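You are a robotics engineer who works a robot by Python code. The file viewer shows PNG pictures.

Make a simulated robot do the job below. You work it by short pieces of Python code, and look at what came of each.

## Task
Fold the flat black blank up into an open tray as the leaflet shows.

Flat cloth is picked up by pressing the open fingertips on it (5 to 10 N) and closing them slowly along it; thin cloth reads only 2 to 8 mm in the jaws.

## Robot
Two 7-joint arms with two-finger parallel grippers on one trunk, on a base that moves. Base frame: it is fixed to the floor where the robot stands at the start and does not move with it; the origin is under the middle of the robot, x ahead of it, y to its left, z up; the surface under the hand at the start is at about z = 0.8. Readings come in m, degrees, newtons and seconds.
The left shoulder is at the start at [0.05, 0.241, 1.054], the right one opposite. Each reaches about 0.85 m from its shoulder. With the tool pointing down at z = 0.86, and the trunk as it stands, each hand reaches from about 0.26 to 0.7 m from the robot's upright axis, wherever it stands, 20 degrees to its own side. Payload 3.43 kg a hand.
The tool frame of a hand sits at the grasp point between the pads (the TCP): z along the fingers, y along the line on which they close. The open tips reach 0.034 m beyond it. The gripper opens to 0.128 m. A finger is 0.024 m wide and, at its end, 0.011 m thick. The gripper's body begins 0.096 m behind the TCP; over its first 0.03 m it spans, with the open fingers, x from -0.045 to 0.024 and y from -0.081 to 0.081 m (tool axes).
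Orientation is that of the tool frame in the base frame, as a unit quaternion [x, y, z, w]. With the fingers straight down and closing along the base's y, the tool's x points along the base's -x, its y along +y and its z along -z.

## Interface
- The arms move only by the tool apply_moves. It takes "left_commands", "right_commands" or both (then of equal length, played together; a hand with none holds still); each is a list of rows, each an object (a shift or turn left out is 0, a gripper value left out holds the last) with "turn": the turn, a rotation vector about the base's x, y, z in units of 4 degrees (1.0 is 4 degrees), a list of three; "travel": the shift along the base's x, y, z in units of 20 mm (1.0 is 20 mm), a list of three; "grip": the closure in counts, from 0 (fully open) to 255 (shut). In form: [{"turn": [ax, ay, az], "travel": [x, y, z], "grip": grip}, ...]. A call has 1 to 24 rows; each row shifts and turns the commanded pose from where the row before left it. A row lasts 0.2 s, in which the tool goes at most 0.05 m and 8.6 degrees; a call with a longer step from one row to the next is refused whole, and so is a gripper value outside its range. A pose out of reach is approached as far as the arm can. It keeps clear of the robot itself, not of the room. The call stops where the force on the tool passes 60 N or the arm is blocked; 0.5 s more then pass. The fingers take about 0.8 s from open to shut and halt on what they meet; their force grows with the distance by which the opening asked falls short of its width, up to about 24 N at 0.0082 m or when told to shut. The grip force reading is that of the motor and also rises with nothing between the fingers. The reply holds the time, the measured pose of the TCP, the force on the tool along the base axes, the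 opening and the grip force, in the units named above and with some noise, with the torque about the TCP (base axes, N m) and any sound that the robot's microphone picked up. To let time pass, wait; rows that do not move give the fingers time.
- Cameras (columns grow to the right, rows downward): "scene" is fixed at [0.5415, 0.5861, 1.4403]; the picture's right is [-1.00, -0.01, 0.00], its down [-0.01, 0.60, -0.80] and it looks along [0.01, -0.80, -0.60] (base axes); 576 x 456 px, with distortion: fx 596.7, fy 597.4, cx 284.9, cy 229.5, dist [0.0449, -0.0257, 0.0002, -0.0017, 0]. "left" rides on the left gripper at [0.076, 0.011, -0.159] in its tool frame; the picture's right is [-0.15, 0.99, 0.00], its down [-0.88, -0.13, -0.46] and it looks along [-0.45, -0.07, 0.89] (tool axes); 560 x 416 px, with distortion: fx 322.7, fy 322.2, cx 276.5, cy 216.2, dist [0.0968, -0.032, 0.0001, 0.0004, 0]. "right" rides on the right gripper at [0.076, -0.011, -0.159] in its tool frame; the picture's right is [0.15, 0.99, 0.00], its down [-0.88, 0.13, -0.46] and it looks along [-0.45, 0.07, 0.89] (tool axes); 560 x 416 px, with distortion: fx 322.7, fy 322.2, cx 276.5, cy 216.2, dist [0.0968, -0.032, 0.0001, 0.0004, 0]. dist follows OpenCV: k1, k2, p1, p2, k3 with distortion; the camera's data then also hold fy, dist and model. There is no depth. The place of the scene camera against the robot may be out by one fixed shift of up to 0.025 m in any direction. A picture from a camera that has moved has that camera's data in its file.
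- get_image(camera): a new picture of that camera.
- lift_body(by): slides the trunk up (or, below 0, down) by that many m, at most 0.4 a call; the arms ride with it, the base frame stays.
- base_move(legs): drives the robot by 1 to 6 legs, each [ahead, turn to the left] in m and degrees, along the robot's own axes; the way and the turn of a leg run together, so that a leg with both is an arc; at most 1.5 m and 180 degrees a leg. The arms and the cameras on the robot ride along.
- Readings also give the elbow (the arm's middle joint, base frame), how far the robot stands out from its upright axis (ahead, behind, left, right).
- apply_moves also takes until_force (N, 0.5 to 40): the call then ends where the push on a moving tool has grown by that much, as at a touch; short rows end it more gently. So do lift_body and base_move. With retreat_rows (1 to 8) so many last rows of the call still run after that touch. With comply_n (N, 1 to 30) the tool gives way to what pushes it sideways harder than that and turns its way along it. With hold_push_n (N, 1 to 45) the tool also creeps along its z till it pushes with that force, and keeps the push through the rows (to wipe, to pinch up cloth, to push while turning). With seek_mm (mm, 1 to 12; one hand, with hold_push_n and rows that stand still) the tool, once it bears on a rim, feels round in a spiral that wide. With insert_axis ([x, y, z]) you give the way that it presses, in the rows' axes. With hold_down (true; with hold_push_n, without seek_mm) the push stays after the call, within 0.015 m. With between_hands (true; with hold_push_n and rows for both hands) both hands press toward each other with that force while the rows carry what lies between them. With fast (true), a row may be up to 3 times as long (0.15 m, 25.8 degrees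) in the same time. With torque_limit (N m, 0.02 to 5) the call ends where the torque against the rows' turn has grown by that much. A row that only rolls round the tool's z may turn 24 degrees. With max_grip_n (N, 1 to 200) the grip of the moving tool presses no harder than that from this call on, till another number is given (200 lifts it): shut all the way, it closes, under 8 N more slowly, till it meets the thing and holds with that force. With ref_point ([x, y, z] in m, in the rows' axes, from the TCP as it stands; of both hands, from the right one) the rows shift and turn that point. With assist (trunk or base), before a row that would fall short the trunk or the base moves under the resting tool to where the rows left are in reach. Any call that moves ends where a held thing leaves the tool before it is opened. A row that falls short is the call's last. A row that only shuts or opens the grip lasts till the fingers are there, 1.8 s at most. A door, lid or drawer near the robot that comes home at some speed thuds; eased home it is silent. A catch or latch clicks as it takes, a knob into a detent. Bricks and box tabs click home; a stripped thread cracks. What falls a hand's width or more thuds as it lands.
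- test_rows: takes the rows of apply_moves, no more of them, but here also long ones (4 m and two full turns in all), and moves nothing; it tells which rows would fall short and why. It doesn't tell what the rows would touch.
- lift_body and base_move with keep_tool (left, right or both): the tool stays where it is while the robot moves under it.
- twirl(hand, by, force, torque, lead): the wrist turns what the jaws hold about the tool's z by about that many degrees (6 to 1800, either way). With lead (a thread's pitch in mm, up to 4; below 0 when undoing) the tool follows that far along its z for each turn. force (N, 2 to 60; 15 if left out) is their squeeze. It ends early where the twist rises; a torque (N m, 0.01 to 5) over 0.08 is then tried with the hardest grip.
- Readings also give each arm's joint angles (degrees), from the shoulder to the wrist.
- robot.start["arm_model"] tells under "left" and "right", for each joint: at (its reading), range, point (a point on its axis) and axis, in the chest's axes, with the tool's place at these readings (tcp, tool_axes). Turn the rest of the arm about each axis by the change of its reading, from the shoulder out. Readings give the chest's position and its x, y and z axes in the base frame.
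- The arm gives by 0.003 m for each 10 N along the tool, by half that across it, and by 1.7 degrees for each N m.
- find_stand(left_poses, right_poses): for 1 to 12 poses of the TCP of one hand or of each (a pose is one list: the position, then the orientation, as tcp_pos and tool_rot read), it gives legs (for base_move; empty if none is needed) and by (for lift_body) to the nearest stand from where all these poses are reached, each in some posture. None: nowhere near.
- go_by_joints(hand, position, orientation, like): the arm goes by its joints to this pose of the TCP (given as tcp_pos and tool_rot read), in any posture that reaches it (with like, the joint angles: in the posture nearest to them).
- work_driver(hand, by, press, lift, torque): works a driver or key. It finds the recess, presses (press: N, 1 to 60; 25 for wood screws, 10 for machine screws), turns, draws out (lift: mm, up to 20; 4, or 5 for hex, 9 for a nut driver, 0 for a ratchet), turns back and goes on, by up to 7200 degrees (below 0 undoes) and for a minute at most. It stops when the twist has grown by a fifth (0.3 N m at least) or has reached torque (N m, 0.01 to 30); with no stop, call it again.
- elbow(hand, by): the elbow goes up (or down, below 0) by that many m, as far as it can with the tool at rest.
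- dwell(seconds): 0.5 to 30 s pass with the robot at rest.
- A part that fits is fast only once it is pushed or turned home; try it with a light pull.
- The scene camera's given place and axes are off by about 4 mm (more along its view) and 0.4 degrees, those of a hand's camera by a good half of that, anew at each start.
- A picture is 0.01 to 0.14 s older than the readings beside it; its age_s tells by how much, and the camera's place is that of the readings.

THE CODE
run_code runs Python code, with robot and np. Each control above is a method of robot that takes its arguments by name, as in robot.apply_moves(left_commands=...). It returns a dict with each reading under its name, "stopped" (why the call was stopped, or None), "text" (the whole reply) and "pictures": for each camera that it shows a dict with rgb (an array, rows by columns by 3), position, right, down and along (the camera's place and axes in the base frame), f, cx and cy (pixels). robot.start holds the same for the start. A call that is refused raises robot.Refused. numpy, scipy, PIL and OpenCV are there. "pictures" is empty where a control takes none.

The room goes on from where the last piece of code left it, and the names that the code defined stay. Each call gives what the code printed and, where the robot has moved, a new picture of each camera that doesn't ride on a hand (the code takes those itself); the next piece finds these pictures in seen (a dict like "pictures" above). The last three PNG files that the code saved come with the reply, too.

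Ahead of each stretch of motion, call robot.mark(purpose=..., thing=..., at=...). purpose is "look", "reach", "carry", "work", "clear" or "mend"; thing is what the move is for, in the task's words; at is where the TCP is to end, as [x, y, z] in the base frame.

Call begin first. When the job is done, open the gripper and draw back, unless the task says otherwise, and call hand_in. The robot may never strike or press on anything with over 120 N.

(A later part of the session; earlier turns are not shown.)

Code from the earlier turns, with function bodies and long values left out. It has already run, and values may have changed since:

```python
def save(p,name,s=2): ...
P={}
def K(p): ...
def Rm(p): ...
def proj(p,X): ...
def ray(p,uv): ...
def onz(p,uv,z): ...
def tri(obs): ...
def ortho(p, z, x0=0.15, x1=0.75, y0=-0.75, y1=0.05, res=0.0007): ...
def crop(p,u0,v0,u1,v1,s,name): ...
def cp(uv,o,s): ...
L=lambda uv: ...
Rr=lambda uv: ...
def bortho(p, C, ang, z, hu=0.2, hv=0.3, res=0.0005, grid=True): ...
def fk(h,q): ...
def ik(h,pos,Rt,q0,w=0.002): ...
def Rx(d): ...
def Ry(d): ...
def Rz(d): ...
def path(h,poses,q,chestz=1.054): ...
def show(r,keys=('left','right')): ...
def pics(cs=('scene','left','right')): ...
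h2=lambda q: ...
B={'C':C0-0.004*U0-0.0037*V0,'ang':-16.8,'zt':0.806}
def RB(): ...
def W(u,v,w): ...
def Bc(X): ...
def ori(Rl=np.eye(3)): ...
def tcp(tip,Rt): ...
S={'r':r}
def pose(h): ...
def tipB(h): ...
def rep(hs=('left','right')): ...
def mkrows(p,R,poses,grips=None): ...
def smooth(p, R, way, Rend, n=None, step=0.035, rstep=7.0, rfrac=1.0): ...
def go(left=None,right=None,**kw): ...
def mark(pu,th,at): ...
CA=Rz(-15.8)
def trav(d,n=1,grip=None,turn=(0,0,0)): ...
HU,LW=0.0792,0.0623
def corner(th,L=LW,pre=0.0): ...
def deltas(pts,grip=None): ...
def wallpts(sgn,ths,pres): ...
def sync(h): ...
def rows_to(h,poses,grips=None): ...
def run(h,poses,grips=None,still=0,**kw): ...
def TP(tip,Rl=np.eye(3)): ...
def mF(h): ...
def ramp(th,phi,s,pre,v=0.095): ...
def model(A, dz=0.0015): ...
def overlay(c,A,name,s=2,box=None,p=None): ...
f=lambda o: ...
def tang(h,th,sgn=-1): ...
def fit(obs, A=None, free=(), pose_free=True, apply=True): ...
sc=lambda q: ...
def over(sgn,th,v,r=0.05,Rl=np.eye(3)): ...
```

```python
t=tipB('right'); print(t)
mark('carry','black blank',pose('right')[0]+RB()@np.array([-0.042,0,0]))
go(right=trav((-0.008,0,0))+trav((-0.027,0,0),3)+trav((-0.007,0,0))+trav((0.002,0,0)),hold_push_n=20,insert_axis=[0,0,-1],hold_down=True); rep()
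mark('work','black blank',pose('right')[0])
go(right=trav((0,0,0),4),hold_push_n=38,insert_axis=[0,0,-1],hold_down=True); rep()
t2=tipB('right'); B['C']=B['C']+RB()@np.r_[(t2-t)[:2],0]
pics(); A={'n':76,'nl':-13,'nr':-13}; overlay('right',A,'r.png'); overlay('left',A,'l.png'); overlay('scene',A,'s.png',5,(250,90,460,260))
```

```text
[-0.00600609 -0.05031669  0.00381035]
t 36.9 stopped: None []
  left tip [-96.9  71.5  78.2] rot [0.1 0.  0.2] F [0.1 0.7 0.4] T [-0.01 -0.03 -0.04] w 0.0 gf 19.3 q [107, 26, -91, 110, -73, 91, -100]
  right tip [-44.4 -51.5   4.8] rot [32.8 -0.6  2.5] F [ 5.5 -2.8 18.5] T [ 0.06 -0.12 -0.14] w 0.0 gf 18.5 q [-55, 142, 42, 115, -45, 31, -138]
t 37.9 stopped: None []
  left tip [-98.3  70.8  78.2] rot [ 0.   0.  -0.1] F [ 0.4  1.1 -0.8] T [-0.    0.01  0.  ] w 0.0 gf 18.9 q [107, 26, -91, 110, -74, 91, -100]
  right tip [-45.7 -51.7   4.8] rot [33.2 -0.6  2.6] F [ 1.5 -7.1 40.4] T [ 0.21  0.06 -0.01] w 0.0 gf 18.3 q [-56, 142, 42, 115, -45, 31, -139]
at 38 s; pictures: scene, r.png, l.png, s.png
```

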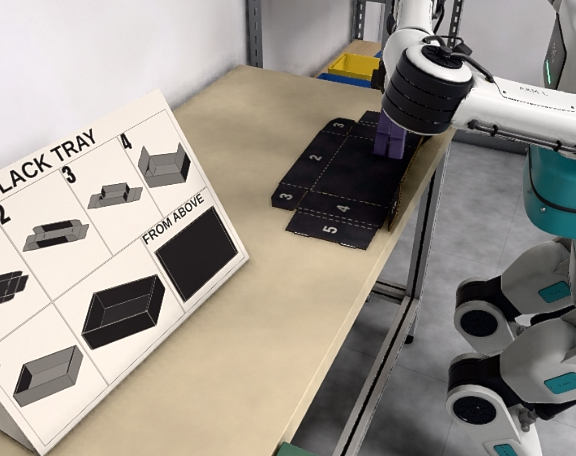

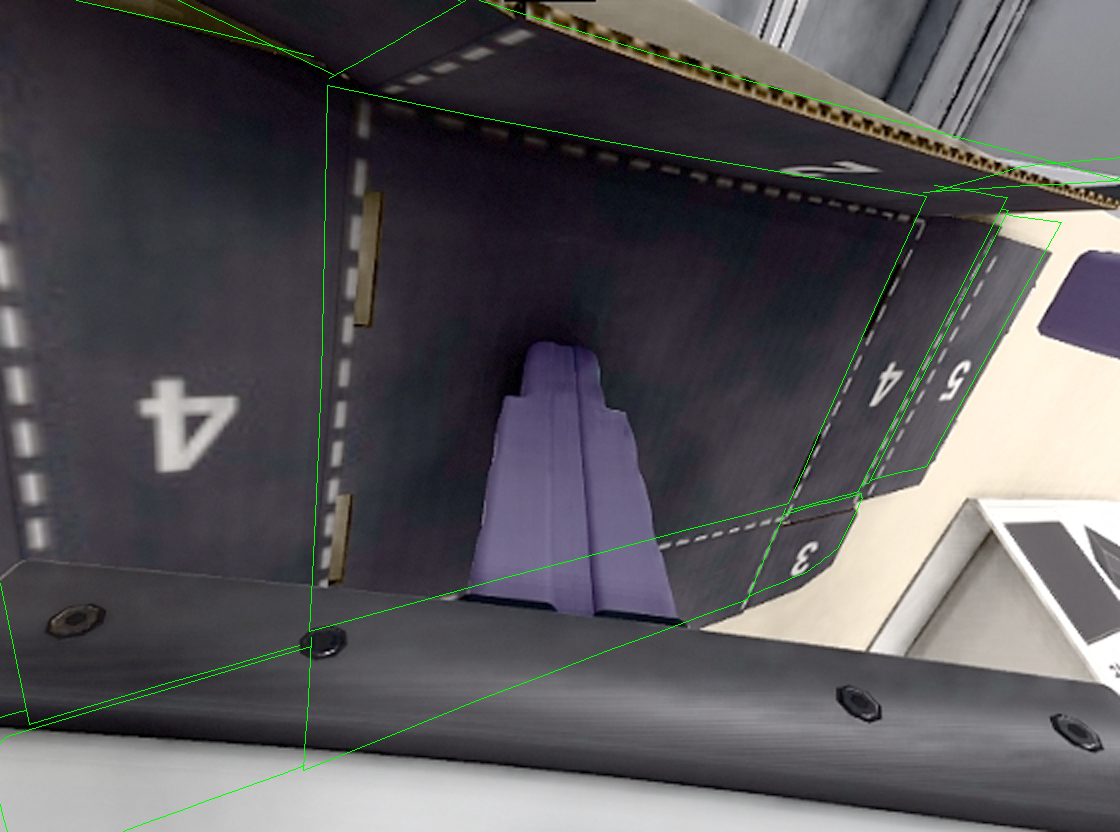

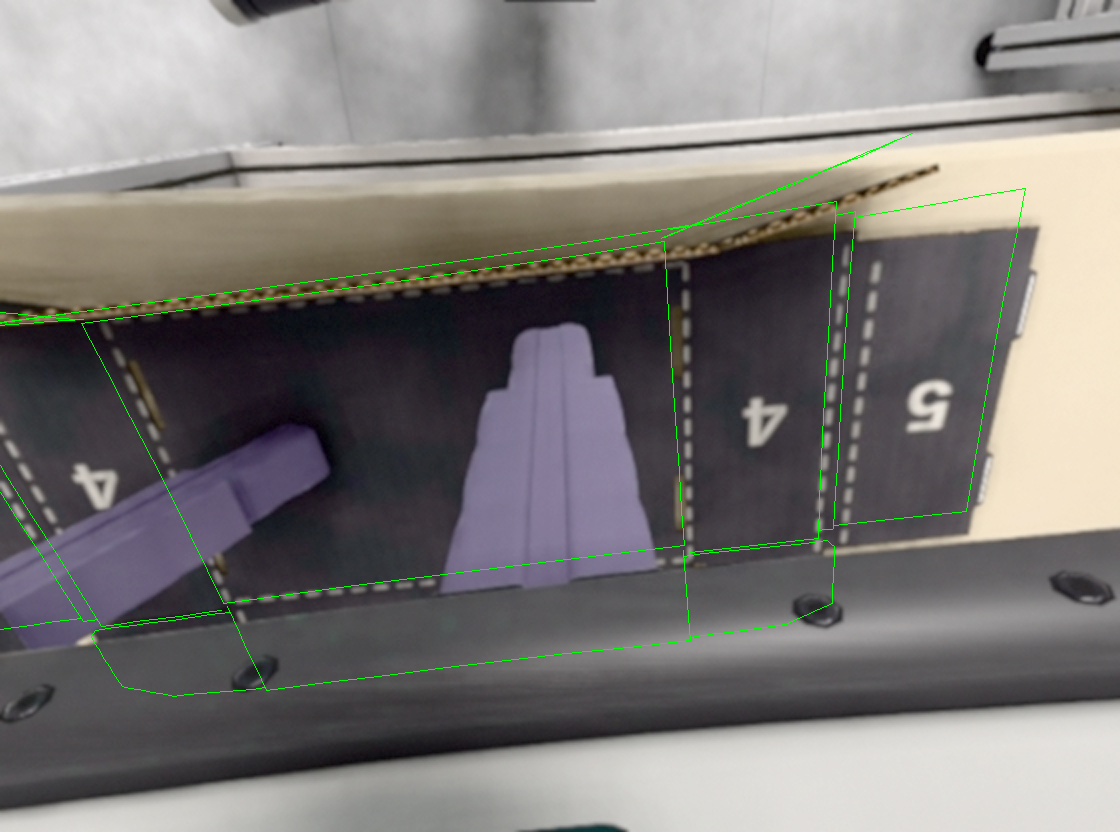

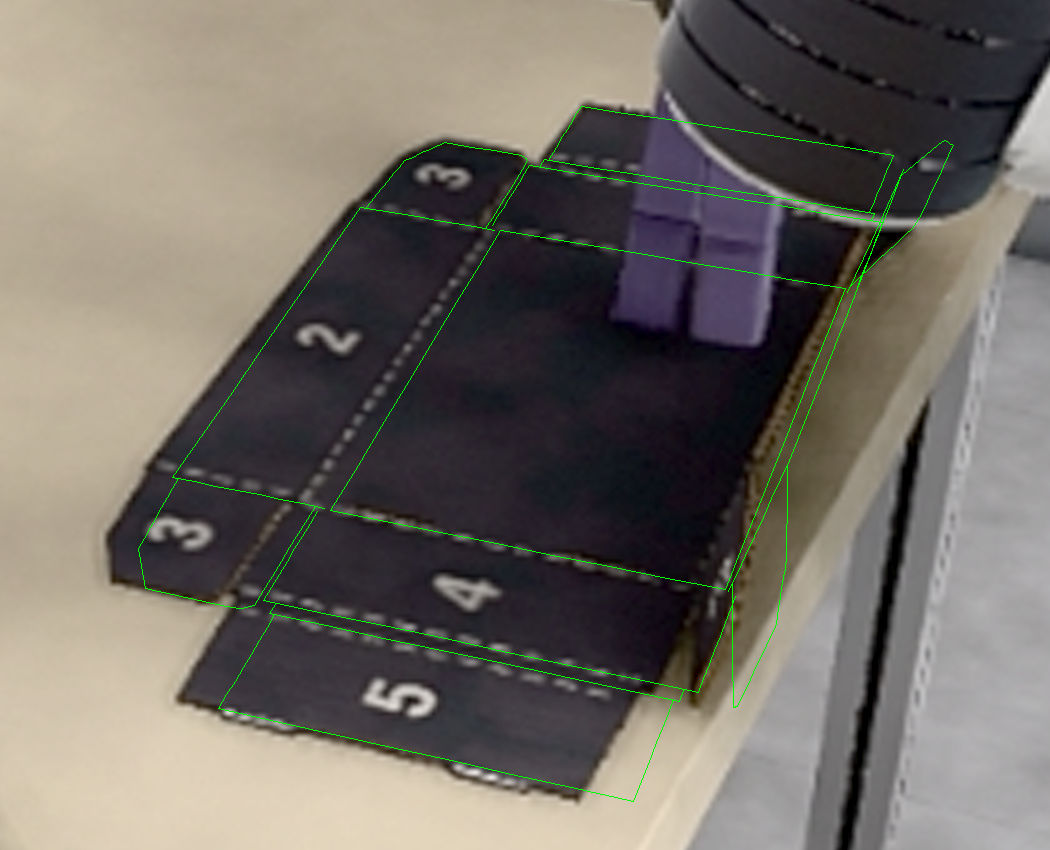

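```python
A=fit([('scene','l5',1,sc((177,699))),('scene','l5',2,sc((580,801))),('scene','base',0,sc((304,499))),('scene','f',1,sc((147,465))),('scene','r5',1,sc((583,103))),
 ('left','l5',2,h2((1038,227))),('left','base',3,h2((685,264))),('left','base',2,h2((104,321))),('left','base',1,h2((232,604))),('left','l5',1,h2((968,533))),('left','nl',3,h2((938,168))),
 ('right','base',2,h2((364,103))),('right','base',3,h2((922,221))),('right','base',0,h2((785,521))),('right','l5',2,h2((1050,253))),('right','n',2,h2((528,18)))],A,free=('n','nl'))
overlay('right',A,'r.png'); overlay('left',A,'l.png'); rep()
ps=[TP((-0.02,0.075,0.078)),TP((0.03,0.07,0.07)),TP((0.08,0.06,0.052)),TP((0.12,0.04,0.035)),TP((0.15,0.018,0.02)),TP((0.160,0.01,0.012)),TP((0.160,0.01,0.0))]
print(robot.test_rows(left_commands=rows_to('left',ps))['text'])
q=np.array(S['r']['left_joint angles']); chest=np.array(S['r']['chest position'])
for v in (0.0,0.01,0.02,0.03):
    p_,R_=TP((0.16,v,0)); print(v,ik('left',CA.T@(p_-chest),CA.T@R_,np.array([91,5,-87,44,-91,93,-142.])))
```

```text
shift [6.  5.5 0. ] ang -21.72 {'n': np.float64(74.7), 'nl': np.float64(-13.4)} res [-0.4  0.8  0.6  0.7 -0.2  1.8  0.2  1.4  0.7  1.3  0.8 -0.4  0.6  0.1
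 -0.3  1.4 -1.1  0.1 -0.1  1.5 -0.6  0.1  1.3 -0.5  0.9  1.2 -0.3 -1.2
  0.2 -0.1 -1.3 -0.1]
t 37.9 stopped: None []
  left tip [-67.   64.3  78.2] rot [0. 0. 2.] F [ 0.3  1.1 -0.8] T [-0.    0.01  0.  ] w 0.0 gf 18.9 q [107, 26, -91, 110, -74, 91, -100]
  right tip [-10.  -56.2   4.8] rot [33.3 -0.   4.7] F [ 1.7 -7.1 40.4] T [ 0.21  0.07 -0.01] w 0.0 gf 18.3 q [-56, 142, 42, 115, -45, 31, -139]
every row is in reach
0.0 (array([  91.11604113,  -13.10636897,  -87.50533975,   25.94207567,
        -91.54022085,   91.95165643, -146.86797146]), np.float64(0.0017505240135975361))
0.01 (array([  91.0302928 ,  -10.46177149,  -87.48535642,   29.50035051,
        -91.52689918,   92.02208219, -145.95643948]), np.float64(0.0012034775204049736))
0.02 (array([  90.95954709,   -8.11297117,  -87.46648425,   32.43676591,
        -91.5144523 ,   92.08237921, -145.3706353 ]), np.float64(0.0008693682652302027))
0.03 (array([  90.8990455 ,   -5.96356017,  -87.4484463 ,   34.94808853,
        -91.50267566,   92.13556967, -145.01030049]), np.float64(0.0006400586622348702))
at 38 s; pictures: scene, r.png, l.png
```

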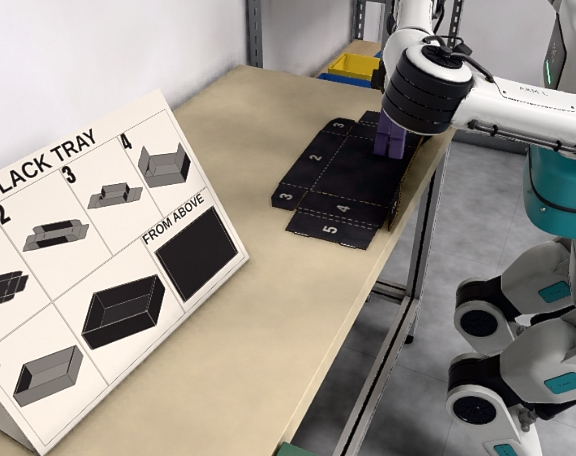

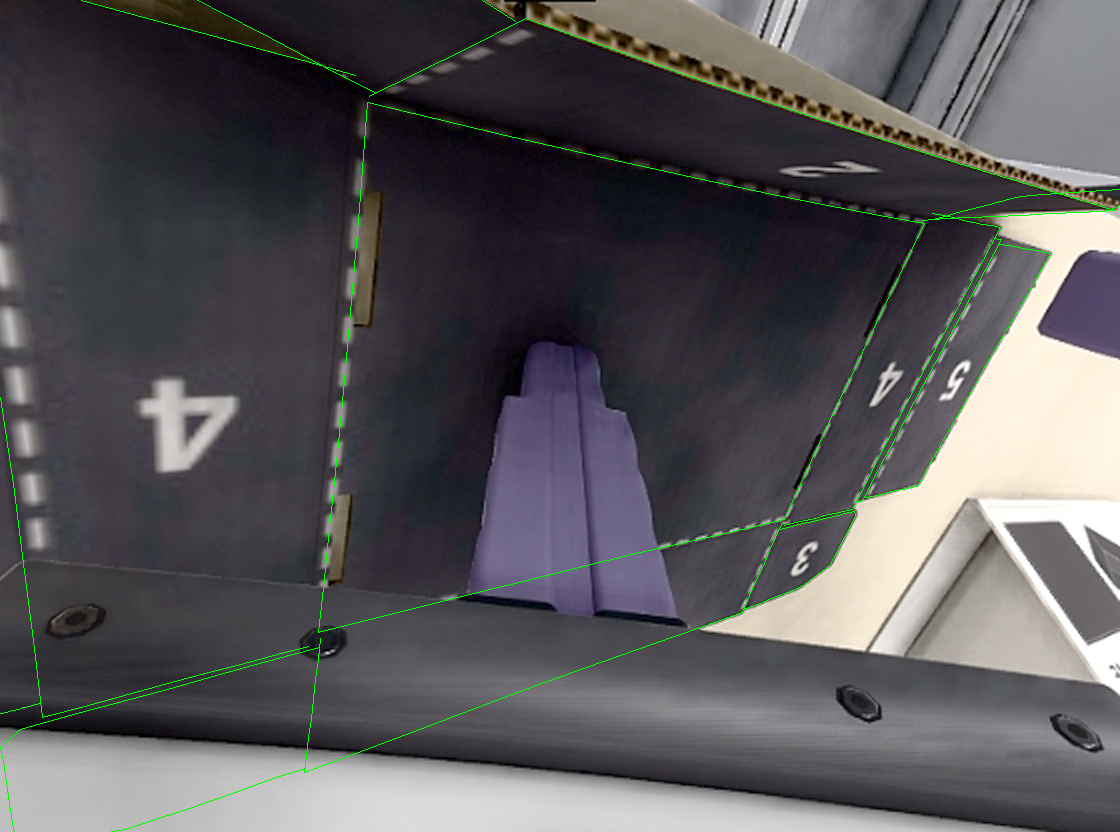

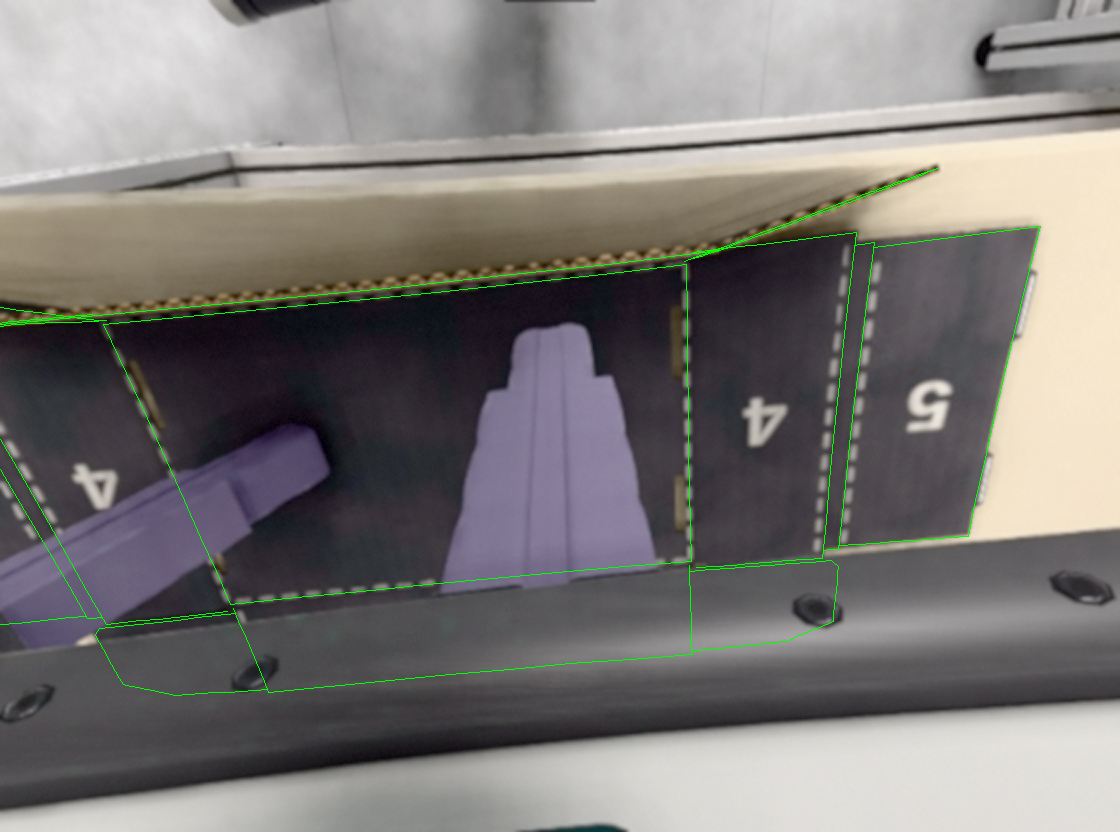

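```python
mark('reach','side wall 2 (far)',TP((0.1535,0.01,0))[0])
run('left',[TP((-0.045,0.068,0.079)),TP((-0.005,0.07,0.076)),TP((0.04,0.068,0.068)),TP((0.085,0.056,0.054)),TP((0.122,0.038,0.037)),TP((0.148,0.02,0.022)),TP((0.159,0.011,0.012)),TP((0.160,0.01,0.007))]); rep()
go(left=trav((0,0,-0.012),8),until_force=2.5); rep(('left',)); sync('left')
pics(); overlay('left',A,'l.png'); overlay('right',A,'r.png')
```

```text
t 39.9 stopped: None []
  left tip [158.   10.6   7.2] rot [ 0.1 -0.1  0.2] F [ 0.4 -0.6 -0.4] T [ 0.01 -0.02 -0.03] w 0.0 gf 19.4 q [94, -10, -96, 30, -82, 90, -145]
  right tip [-10.1 -56.3   4.7] rot [33.2  0.2  4.7] F [ 1.8 -5.6 38.6] T [0.17 0.09 0.  ] w 0.0 gf 18.2 q [-56, 142, 42, 115, -45, 31, -139]
t 42.1 stopped: stopped in row 8 (left hand): the force on the tool changed by as much as was asked; the commanded pose now lies on the row's line, as far along as the tool got []
  left tip [159.6  11.3  -0.4] rot [ 0.1 -0.3  0.2] F [0.5 0.2 1.4] T [-0.01 -0.02  0.02] w 0.0 gf 18.4 q [93, -10, -96, 30, -83, 89, -145]
at 42 s; pictures: scene, l.png, r.png
```

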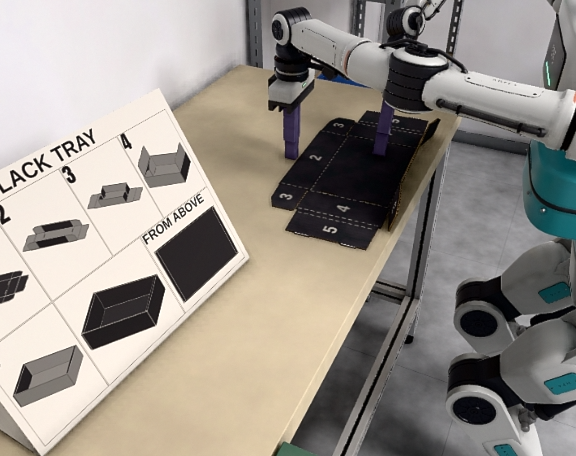

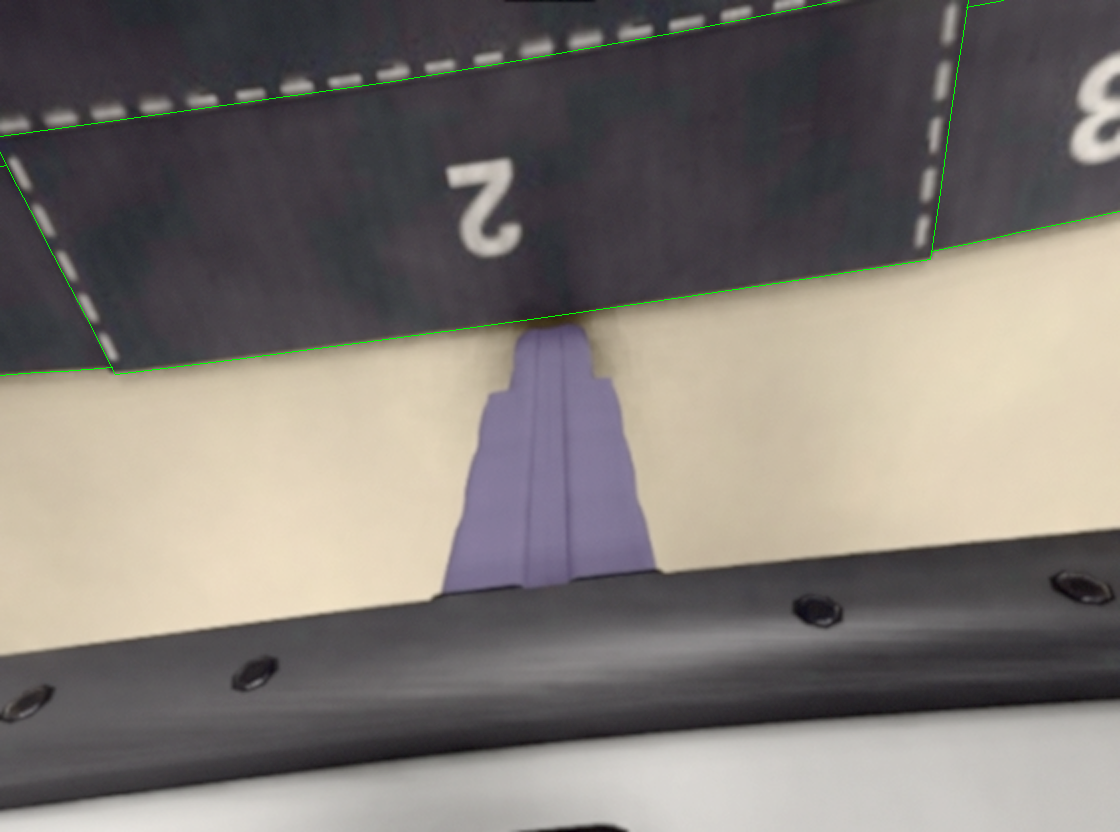

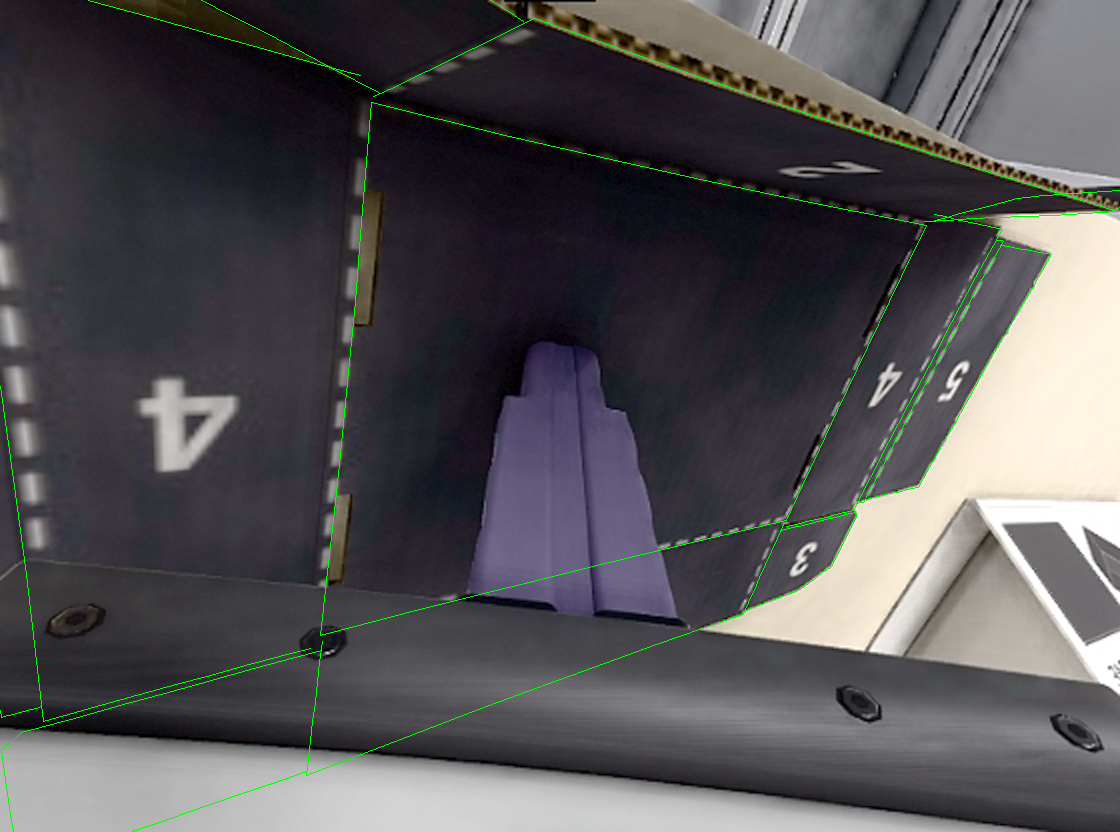

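```python
mark('work','side wall 2 (far)',TP((0.1535,0.01,0))[0])
Ux=lambda *d:(RB()@np.array(d,float)/np.linalg.norm(d)).tolist()
go(left=trav((-0.004,0,-0.0004),1)+trav((0,0,0),5),hold_push_n=13,insert_axis=Ux(-1,0,0),hold_down=True); rep(); print(mF('left'))
pics(('left','right')); overlay('left',A,'l.png')
```

```text
t 43.4 stopped: None []
  left tip [153.7  12.9  -0.7] rot [ 0.1 -1.3  0. ] F [12.7  0.2 -0.1] T [-0.03 -0.42 -0.02] w 0.0 gf 19.0 q [94, -6, -96, 39, -83, 88, -141]
  right tip [-10.1 -56.2   4.7] rot [33.2  0.2  4.8] F [ 1.  -4.3 39.2] T [0.21 0.14 0.05] w 0.0 gf 18.5 q [-56, 142, 42, 115, -45, 31, -140]
[11.02  0.14  0.47]
at 43 s; pictures: scene, l.png
```

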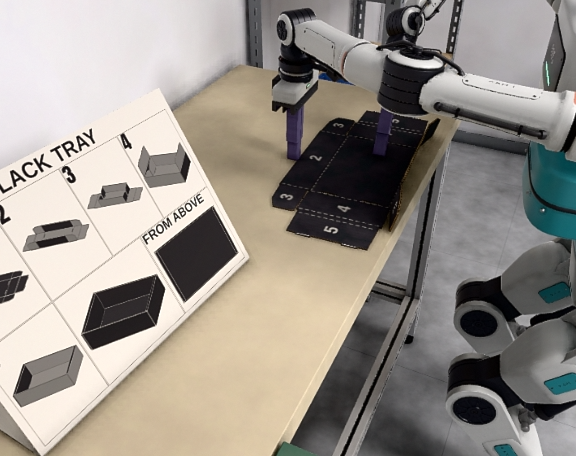

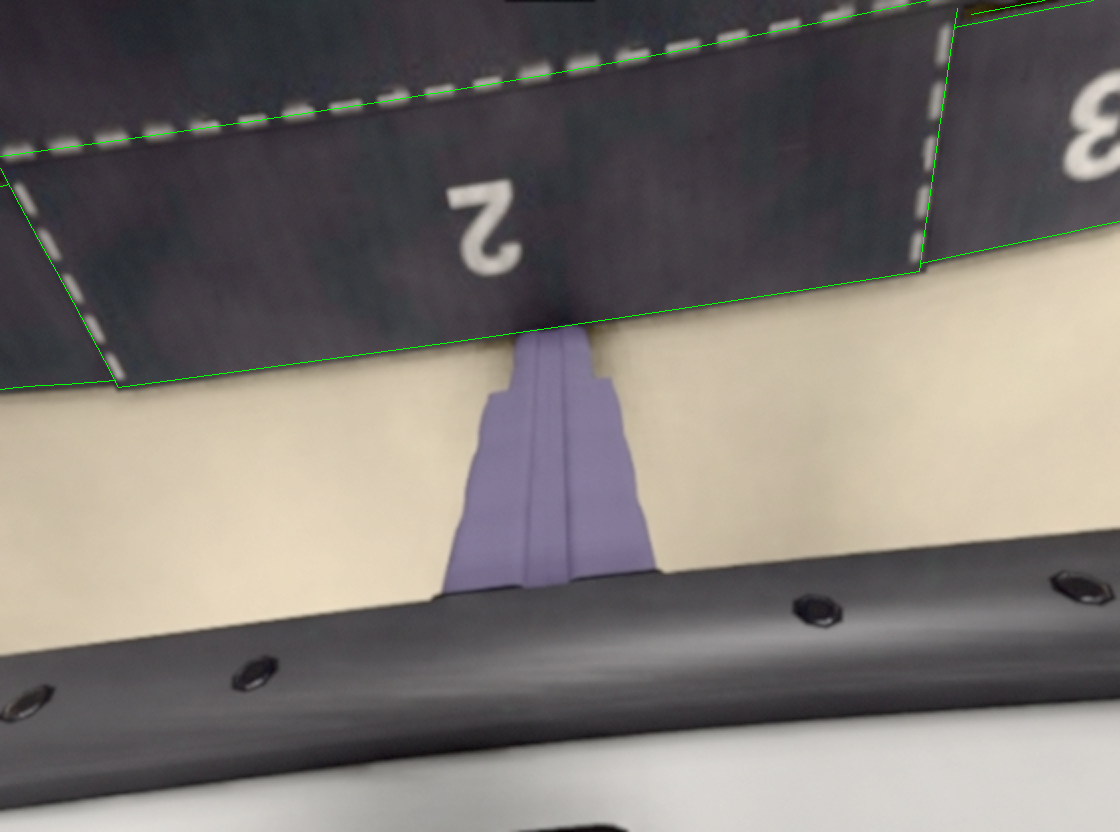

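```python
mark('work','side wall 2 (far)',TP((0.145,0.013,0.032))[0])
go(left=deltas(wallpts(1,[0,3,8,14,21,28,35],[0]*7))+trav((0,0,0),2),hold_push_n=13,insert_axis=Ux(-1,0,0),hold_down=True); rep(); print(mF('left'),tang('left',33,1))
pics(); A['f']=33; overlay('left',A,'l.png'); overlay('scene',A,'s.png',5,(250,90,460,260))
```

```text
t 45.4 stopped: None []
  left tip [120.8  11.3  33.8] rot [ 0.2 -0.3 -0.1] F [0.9 0.6 0. ] T [-0.01  0.01 -0.03] w 0.0 gf 19.3 q [98, -1, -94, 52, -81, 91, -133]
  right tip [-10.2 -56.    4.7] rot [33.2  0.1  4.8] F [ 1.9 -5.5 37.8] T [0.21 0.07 0.08] w 0.0 gf 19.0 q [-56, 142, 42, 115, -45, 31, -140]
[-0.44 -0.37  0.06] tangential -0.29 radial 0.34
at 45 s; pictures: scene, l.png, s.png
```

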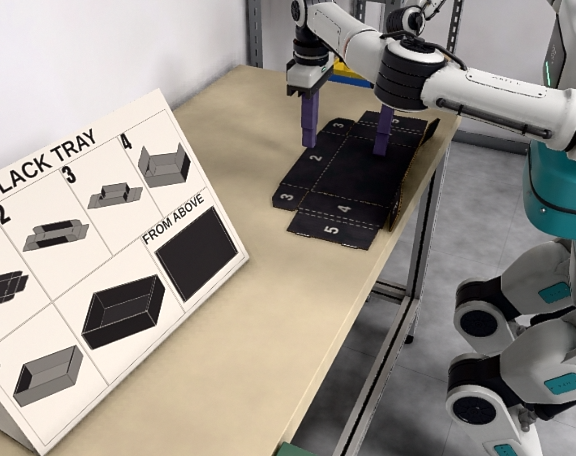

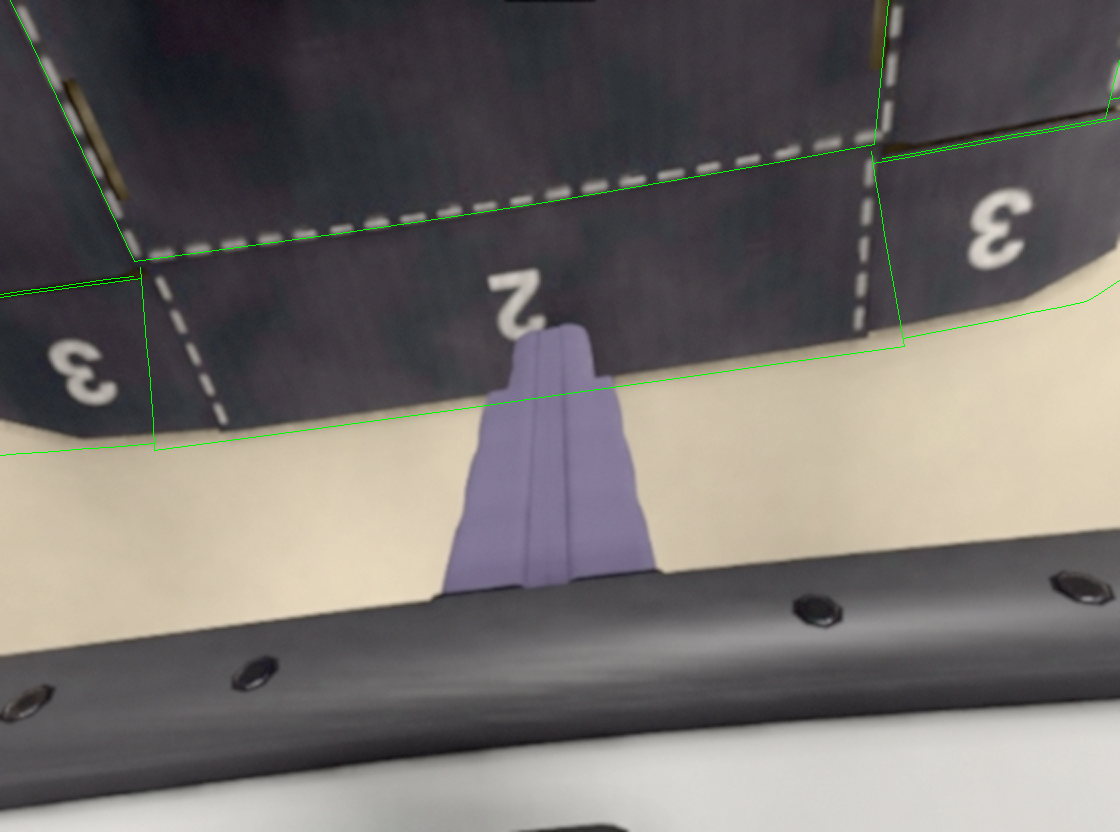

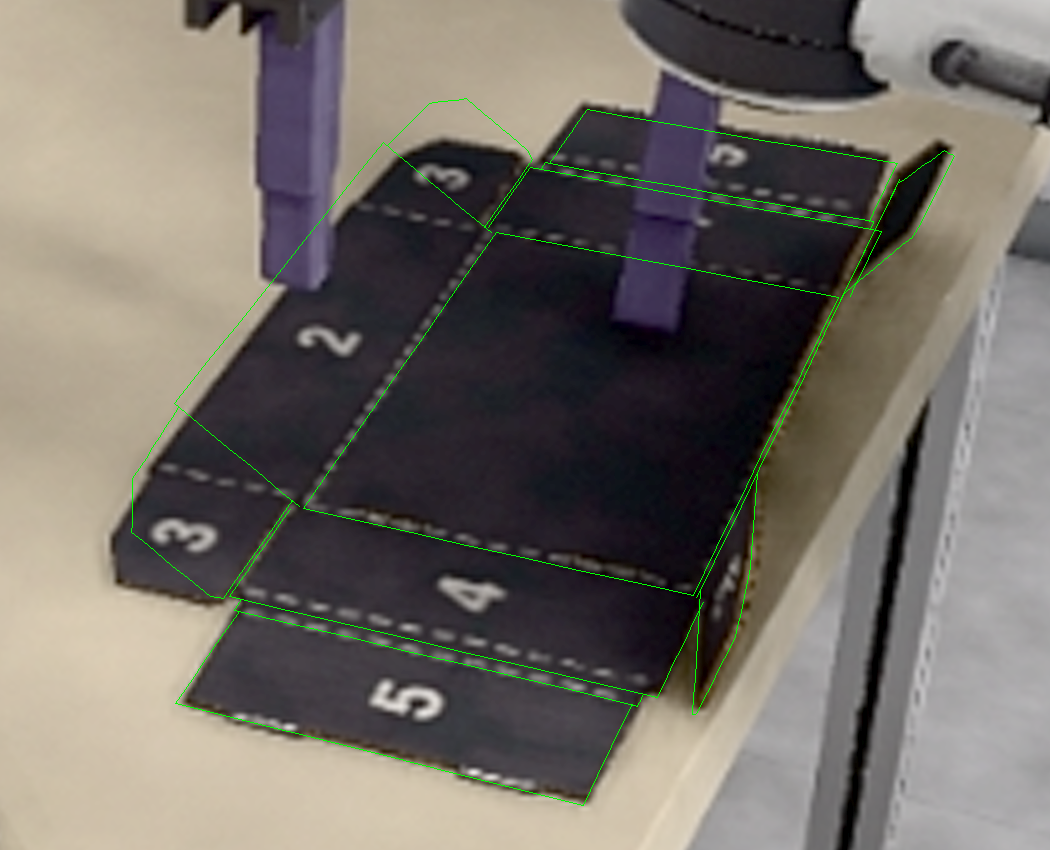

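```python
A['f']=0; sync('left')
mark('mend','side wall 2 (far)',TP((0.1535,0.012,0))[0])
run('left',[TP((0.137,0.012,0.026)),TP((0.152,0.012,0.015)),TP((0.158,0.012,0.005)),TP((0.157,0.012,-0.0015)),TP((0.152,0.012,-0.0015)),TP((0.1475,0.012,-0.0015))],still=3); rep(); print(mF('left'))
```

```text
t 47.2 stopped: None []
  left tip [153.8  12.7  -1.1] rot [-0.1 -0.9 -0.1] F [11.2 -1.6 -0.9] T [-0.04 -0.37  0.02] w 0.0 gf 18.9 q [94, -6, -96, 39, -83, 88, -141]
  right tip [-10.3 -56.    4.7] rot [33.3  0.2  4.8] F [ 2.6 -4.3 39.8] T [0.24 0.14 0.07] w 0.0 gf 18.7 q [-56, 142, 42, 115, -45, 31, -140]
[10.84 -1.83  0.19]
at 47 s; pictures: scene
```

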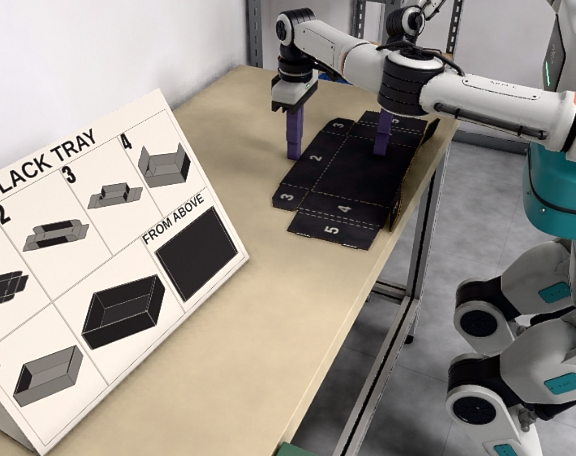

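```python
mark('work','side wall 2 (far)',TP((0.152,0.012,0.012))[0])
for w,u in [(0.0005,0.146),(0.002,0.146),(0.004,0.146),(0.007,0.1457),(0.011,0.145)]:
    run('left',[TP((u,0.012,w))],still=2); F=mF('left'); print(w,(tipB('left')*1000).round(1),F,RB().T@S['r']['left_torque'])
    if F[0]<7: break
pics(); overlay('left',A,'l.png'); overlay('scene',A,'s.png',5,(250,90,460,260))
```

```text
0.0005 [153.1  11.8   2. ] [11.61 -0.64 -0.71] [-0.04519085 -0.42703371  0.02      ]
0.002 [151.8  13.    3.9] [11.8   0.34 -0.76] [ 0.03094144 -0.4290019   0.01      ]
0.004 [152.1  13.7   4.8] [11.9  -0.5  -0.83] [ 0.01425058 -0.41412187  0.05      ]
0.007 [145.1  12.8   7.3] [ 2.12 -0.06 -0.13] [-0.00370034  0.00929018  0.01      ]
at 50 s; pictures: scene, l.png, s.png
```

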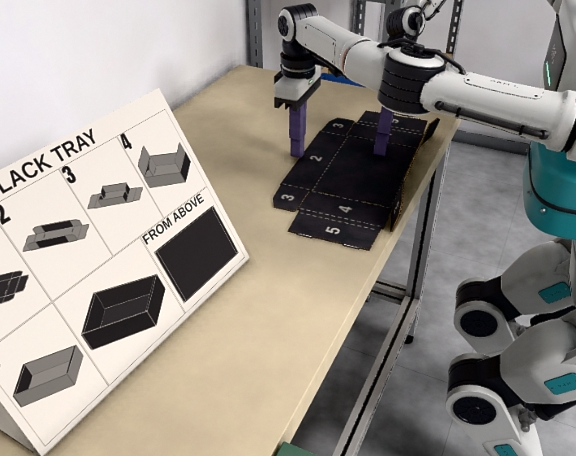

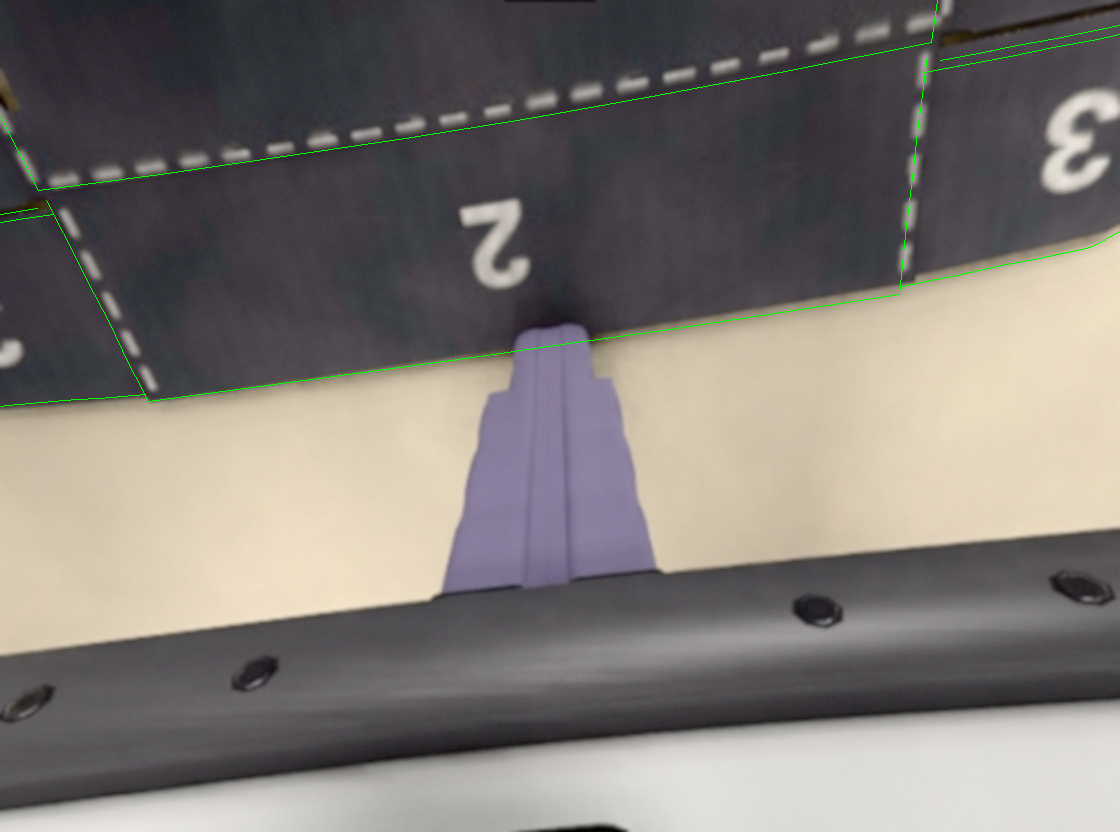

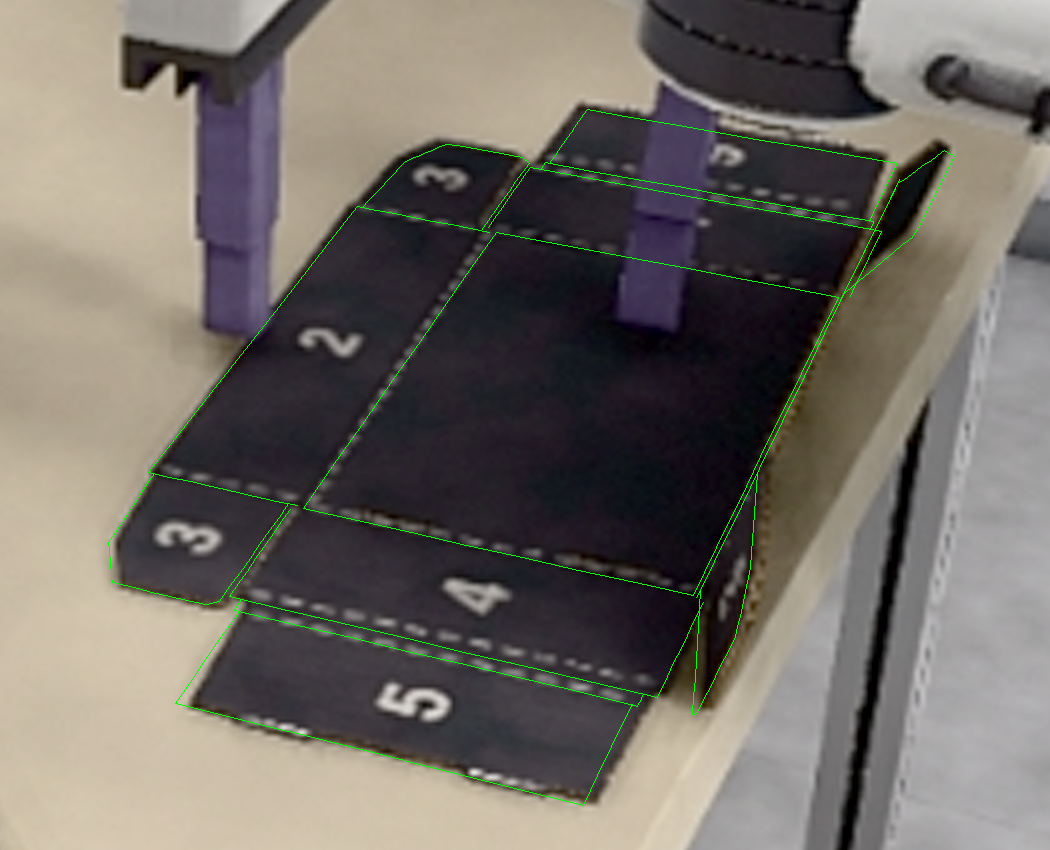

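```python
crop(P['left'],0,60,140,220,7,'l1.png'); crop(P['left'],400,0,560,160,7,'l2.png')
crop(P['left'],235,140,320,215,11,'l3.png')
```

```text
at 50 s; pictures: l1.png, l2.png, l3.png
```

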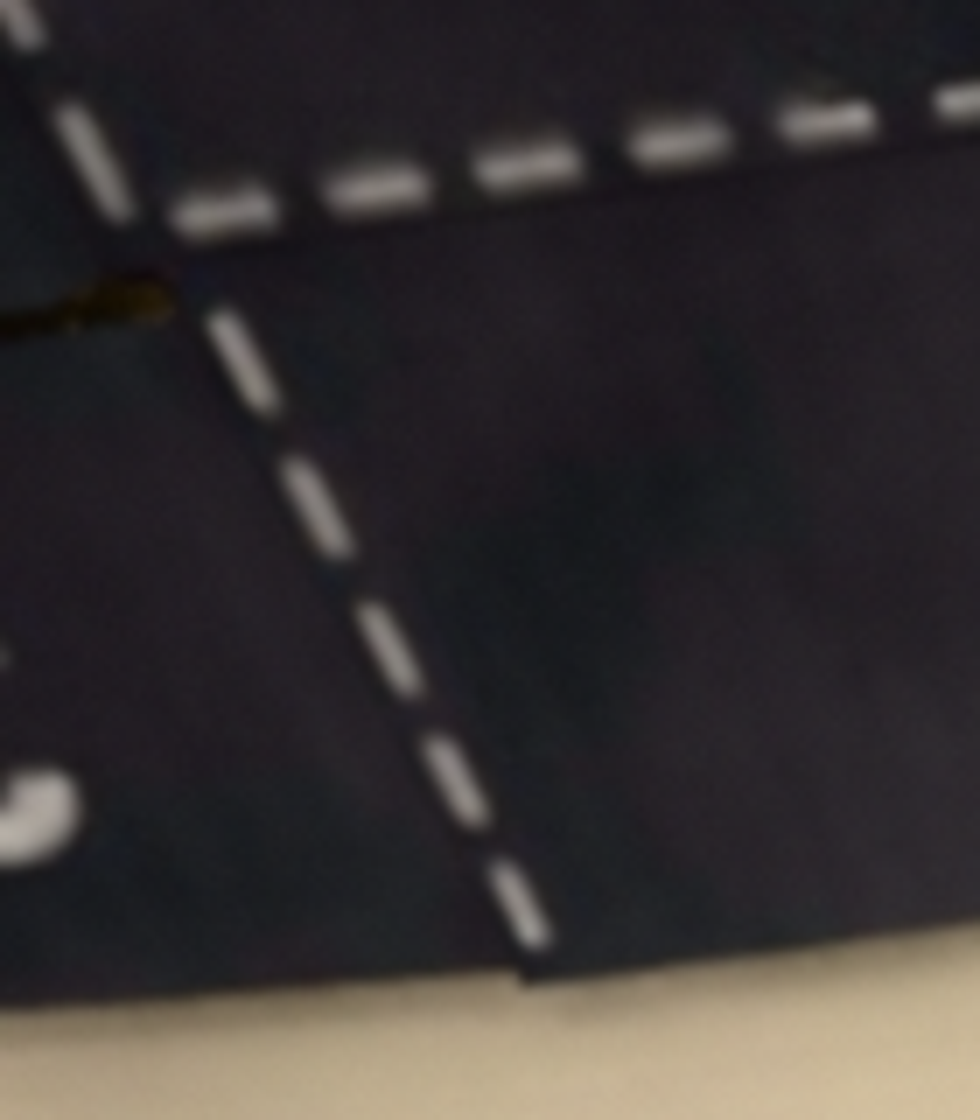

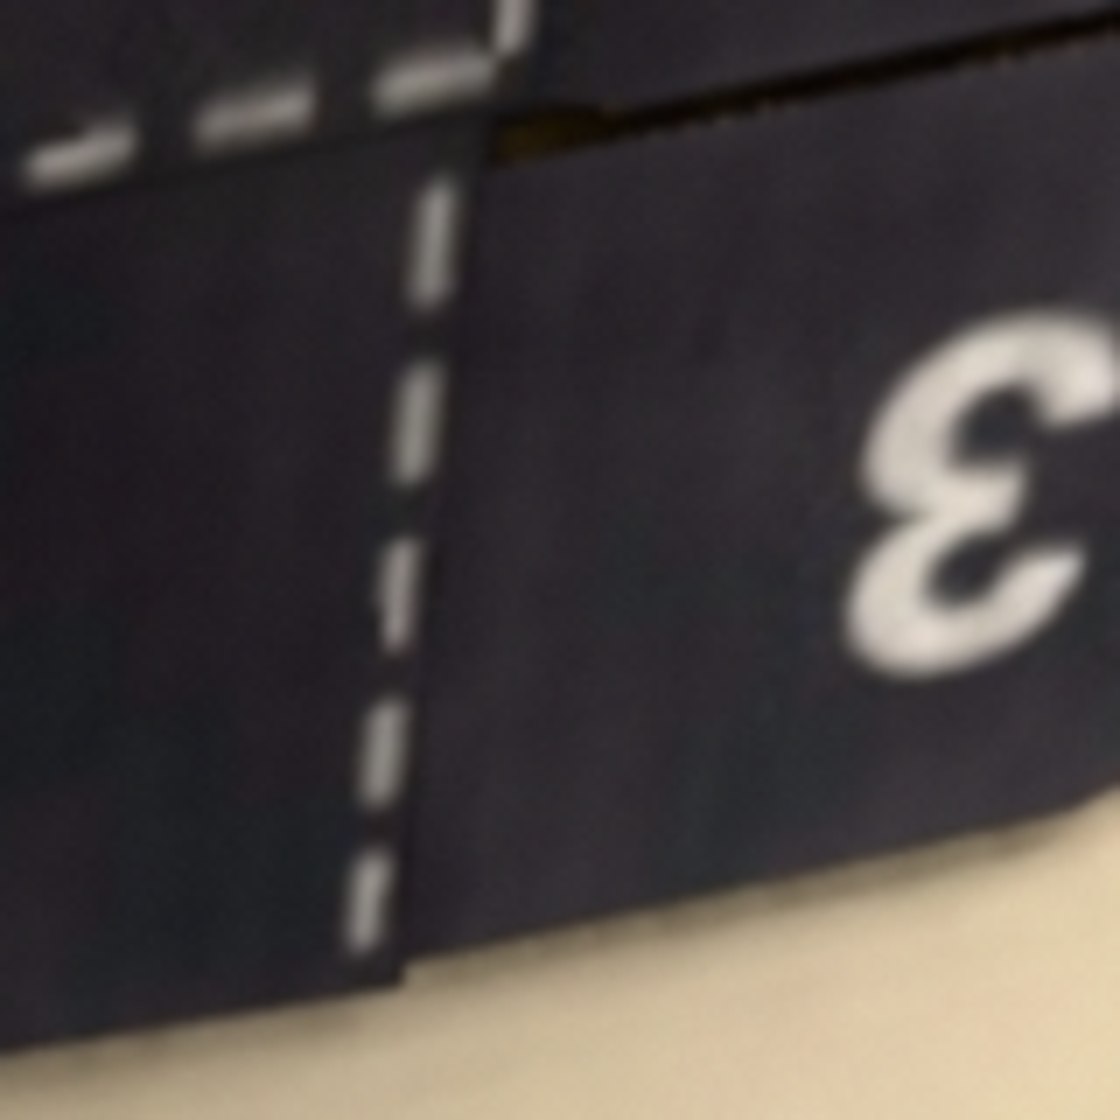

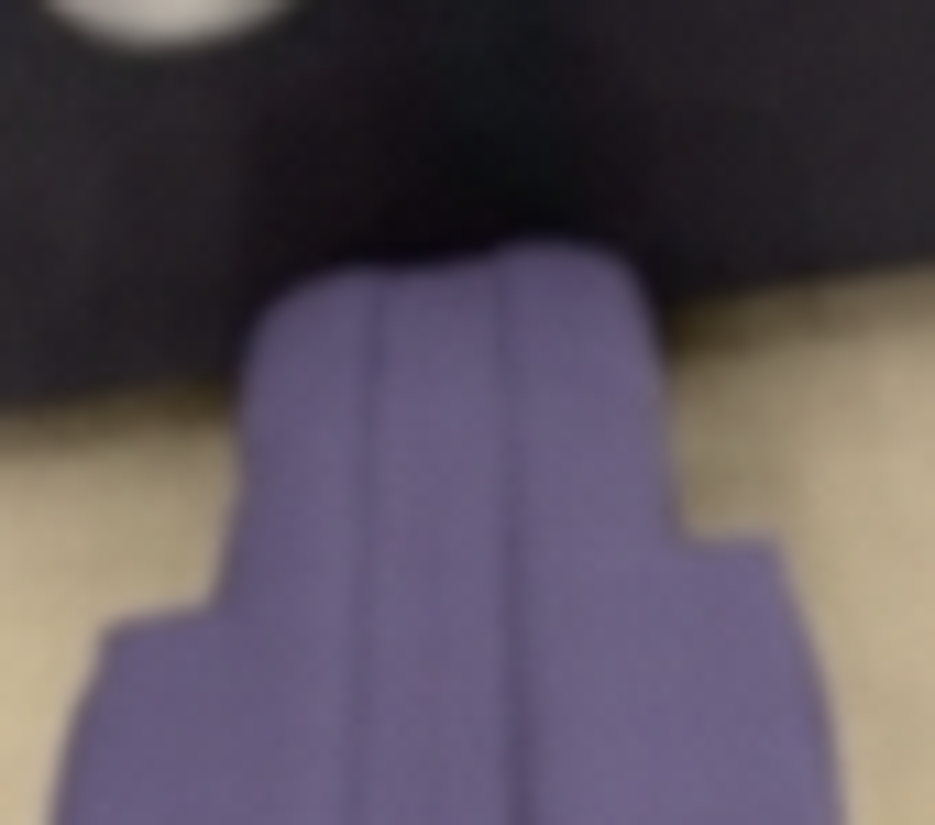

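```python
a=[cp((138,228),(0,60),7),cp((503,68),(400,0),7),cp((520,992),(0,60),7),cp((404,990),(400,0),7),cp((532,925),(0,60),7),cp((364,925),(400,0),7),cp((232,335),(0,60),7),cp((438,205),(400,0),7)]
X=np.array([Bc(x) for x in onz(P['left'],a,0.804)]); print((X*1000).round(1))
for i in (0,2,4,6): print(np.linalg.norm(X[i]-X[i+1]))
print(Bc(P['left']['position']))
A=fit([('left','base',1,a[0]),('left','base',0,a[1]),('left','f',2,a[2]),('left','f',1,a[3]),('scene','l5',1,sc((191,707))),('scene','l5',2,sc((595,803))),('scene','r5',1,sc((578,103)))],A,free=('f',))
```

```text
[[  72.2 -120.9    3. ]
 [  69.1  122.2    3. ]
 [ 139.3 -121.5    3. ]
 [ 135.6  123.6    3. ]
 [ 133.  -117.5    3. ]
 [ 129.4  119.7    3. ]
 [  80.7 -117.9    3. ]
 [  76.9  118.9    3. ]]
0.24313499113019243
0.24507982082561625
0.23724017225107488
0.23681295056764143
[0.06863916 0.02406227 0.2015    ]
shift [-2.6  0.6  0. ] ang -20.93 {'f': np.float64(3.6)} res [ 1.4  0.4 -1.2  0.5 -0.5 -0.9  0.2 -0.6 -0.3  0.5  1.1  1.1  1.1  1.5]
at 50 s; pictures: none, as the robot has not moved
```

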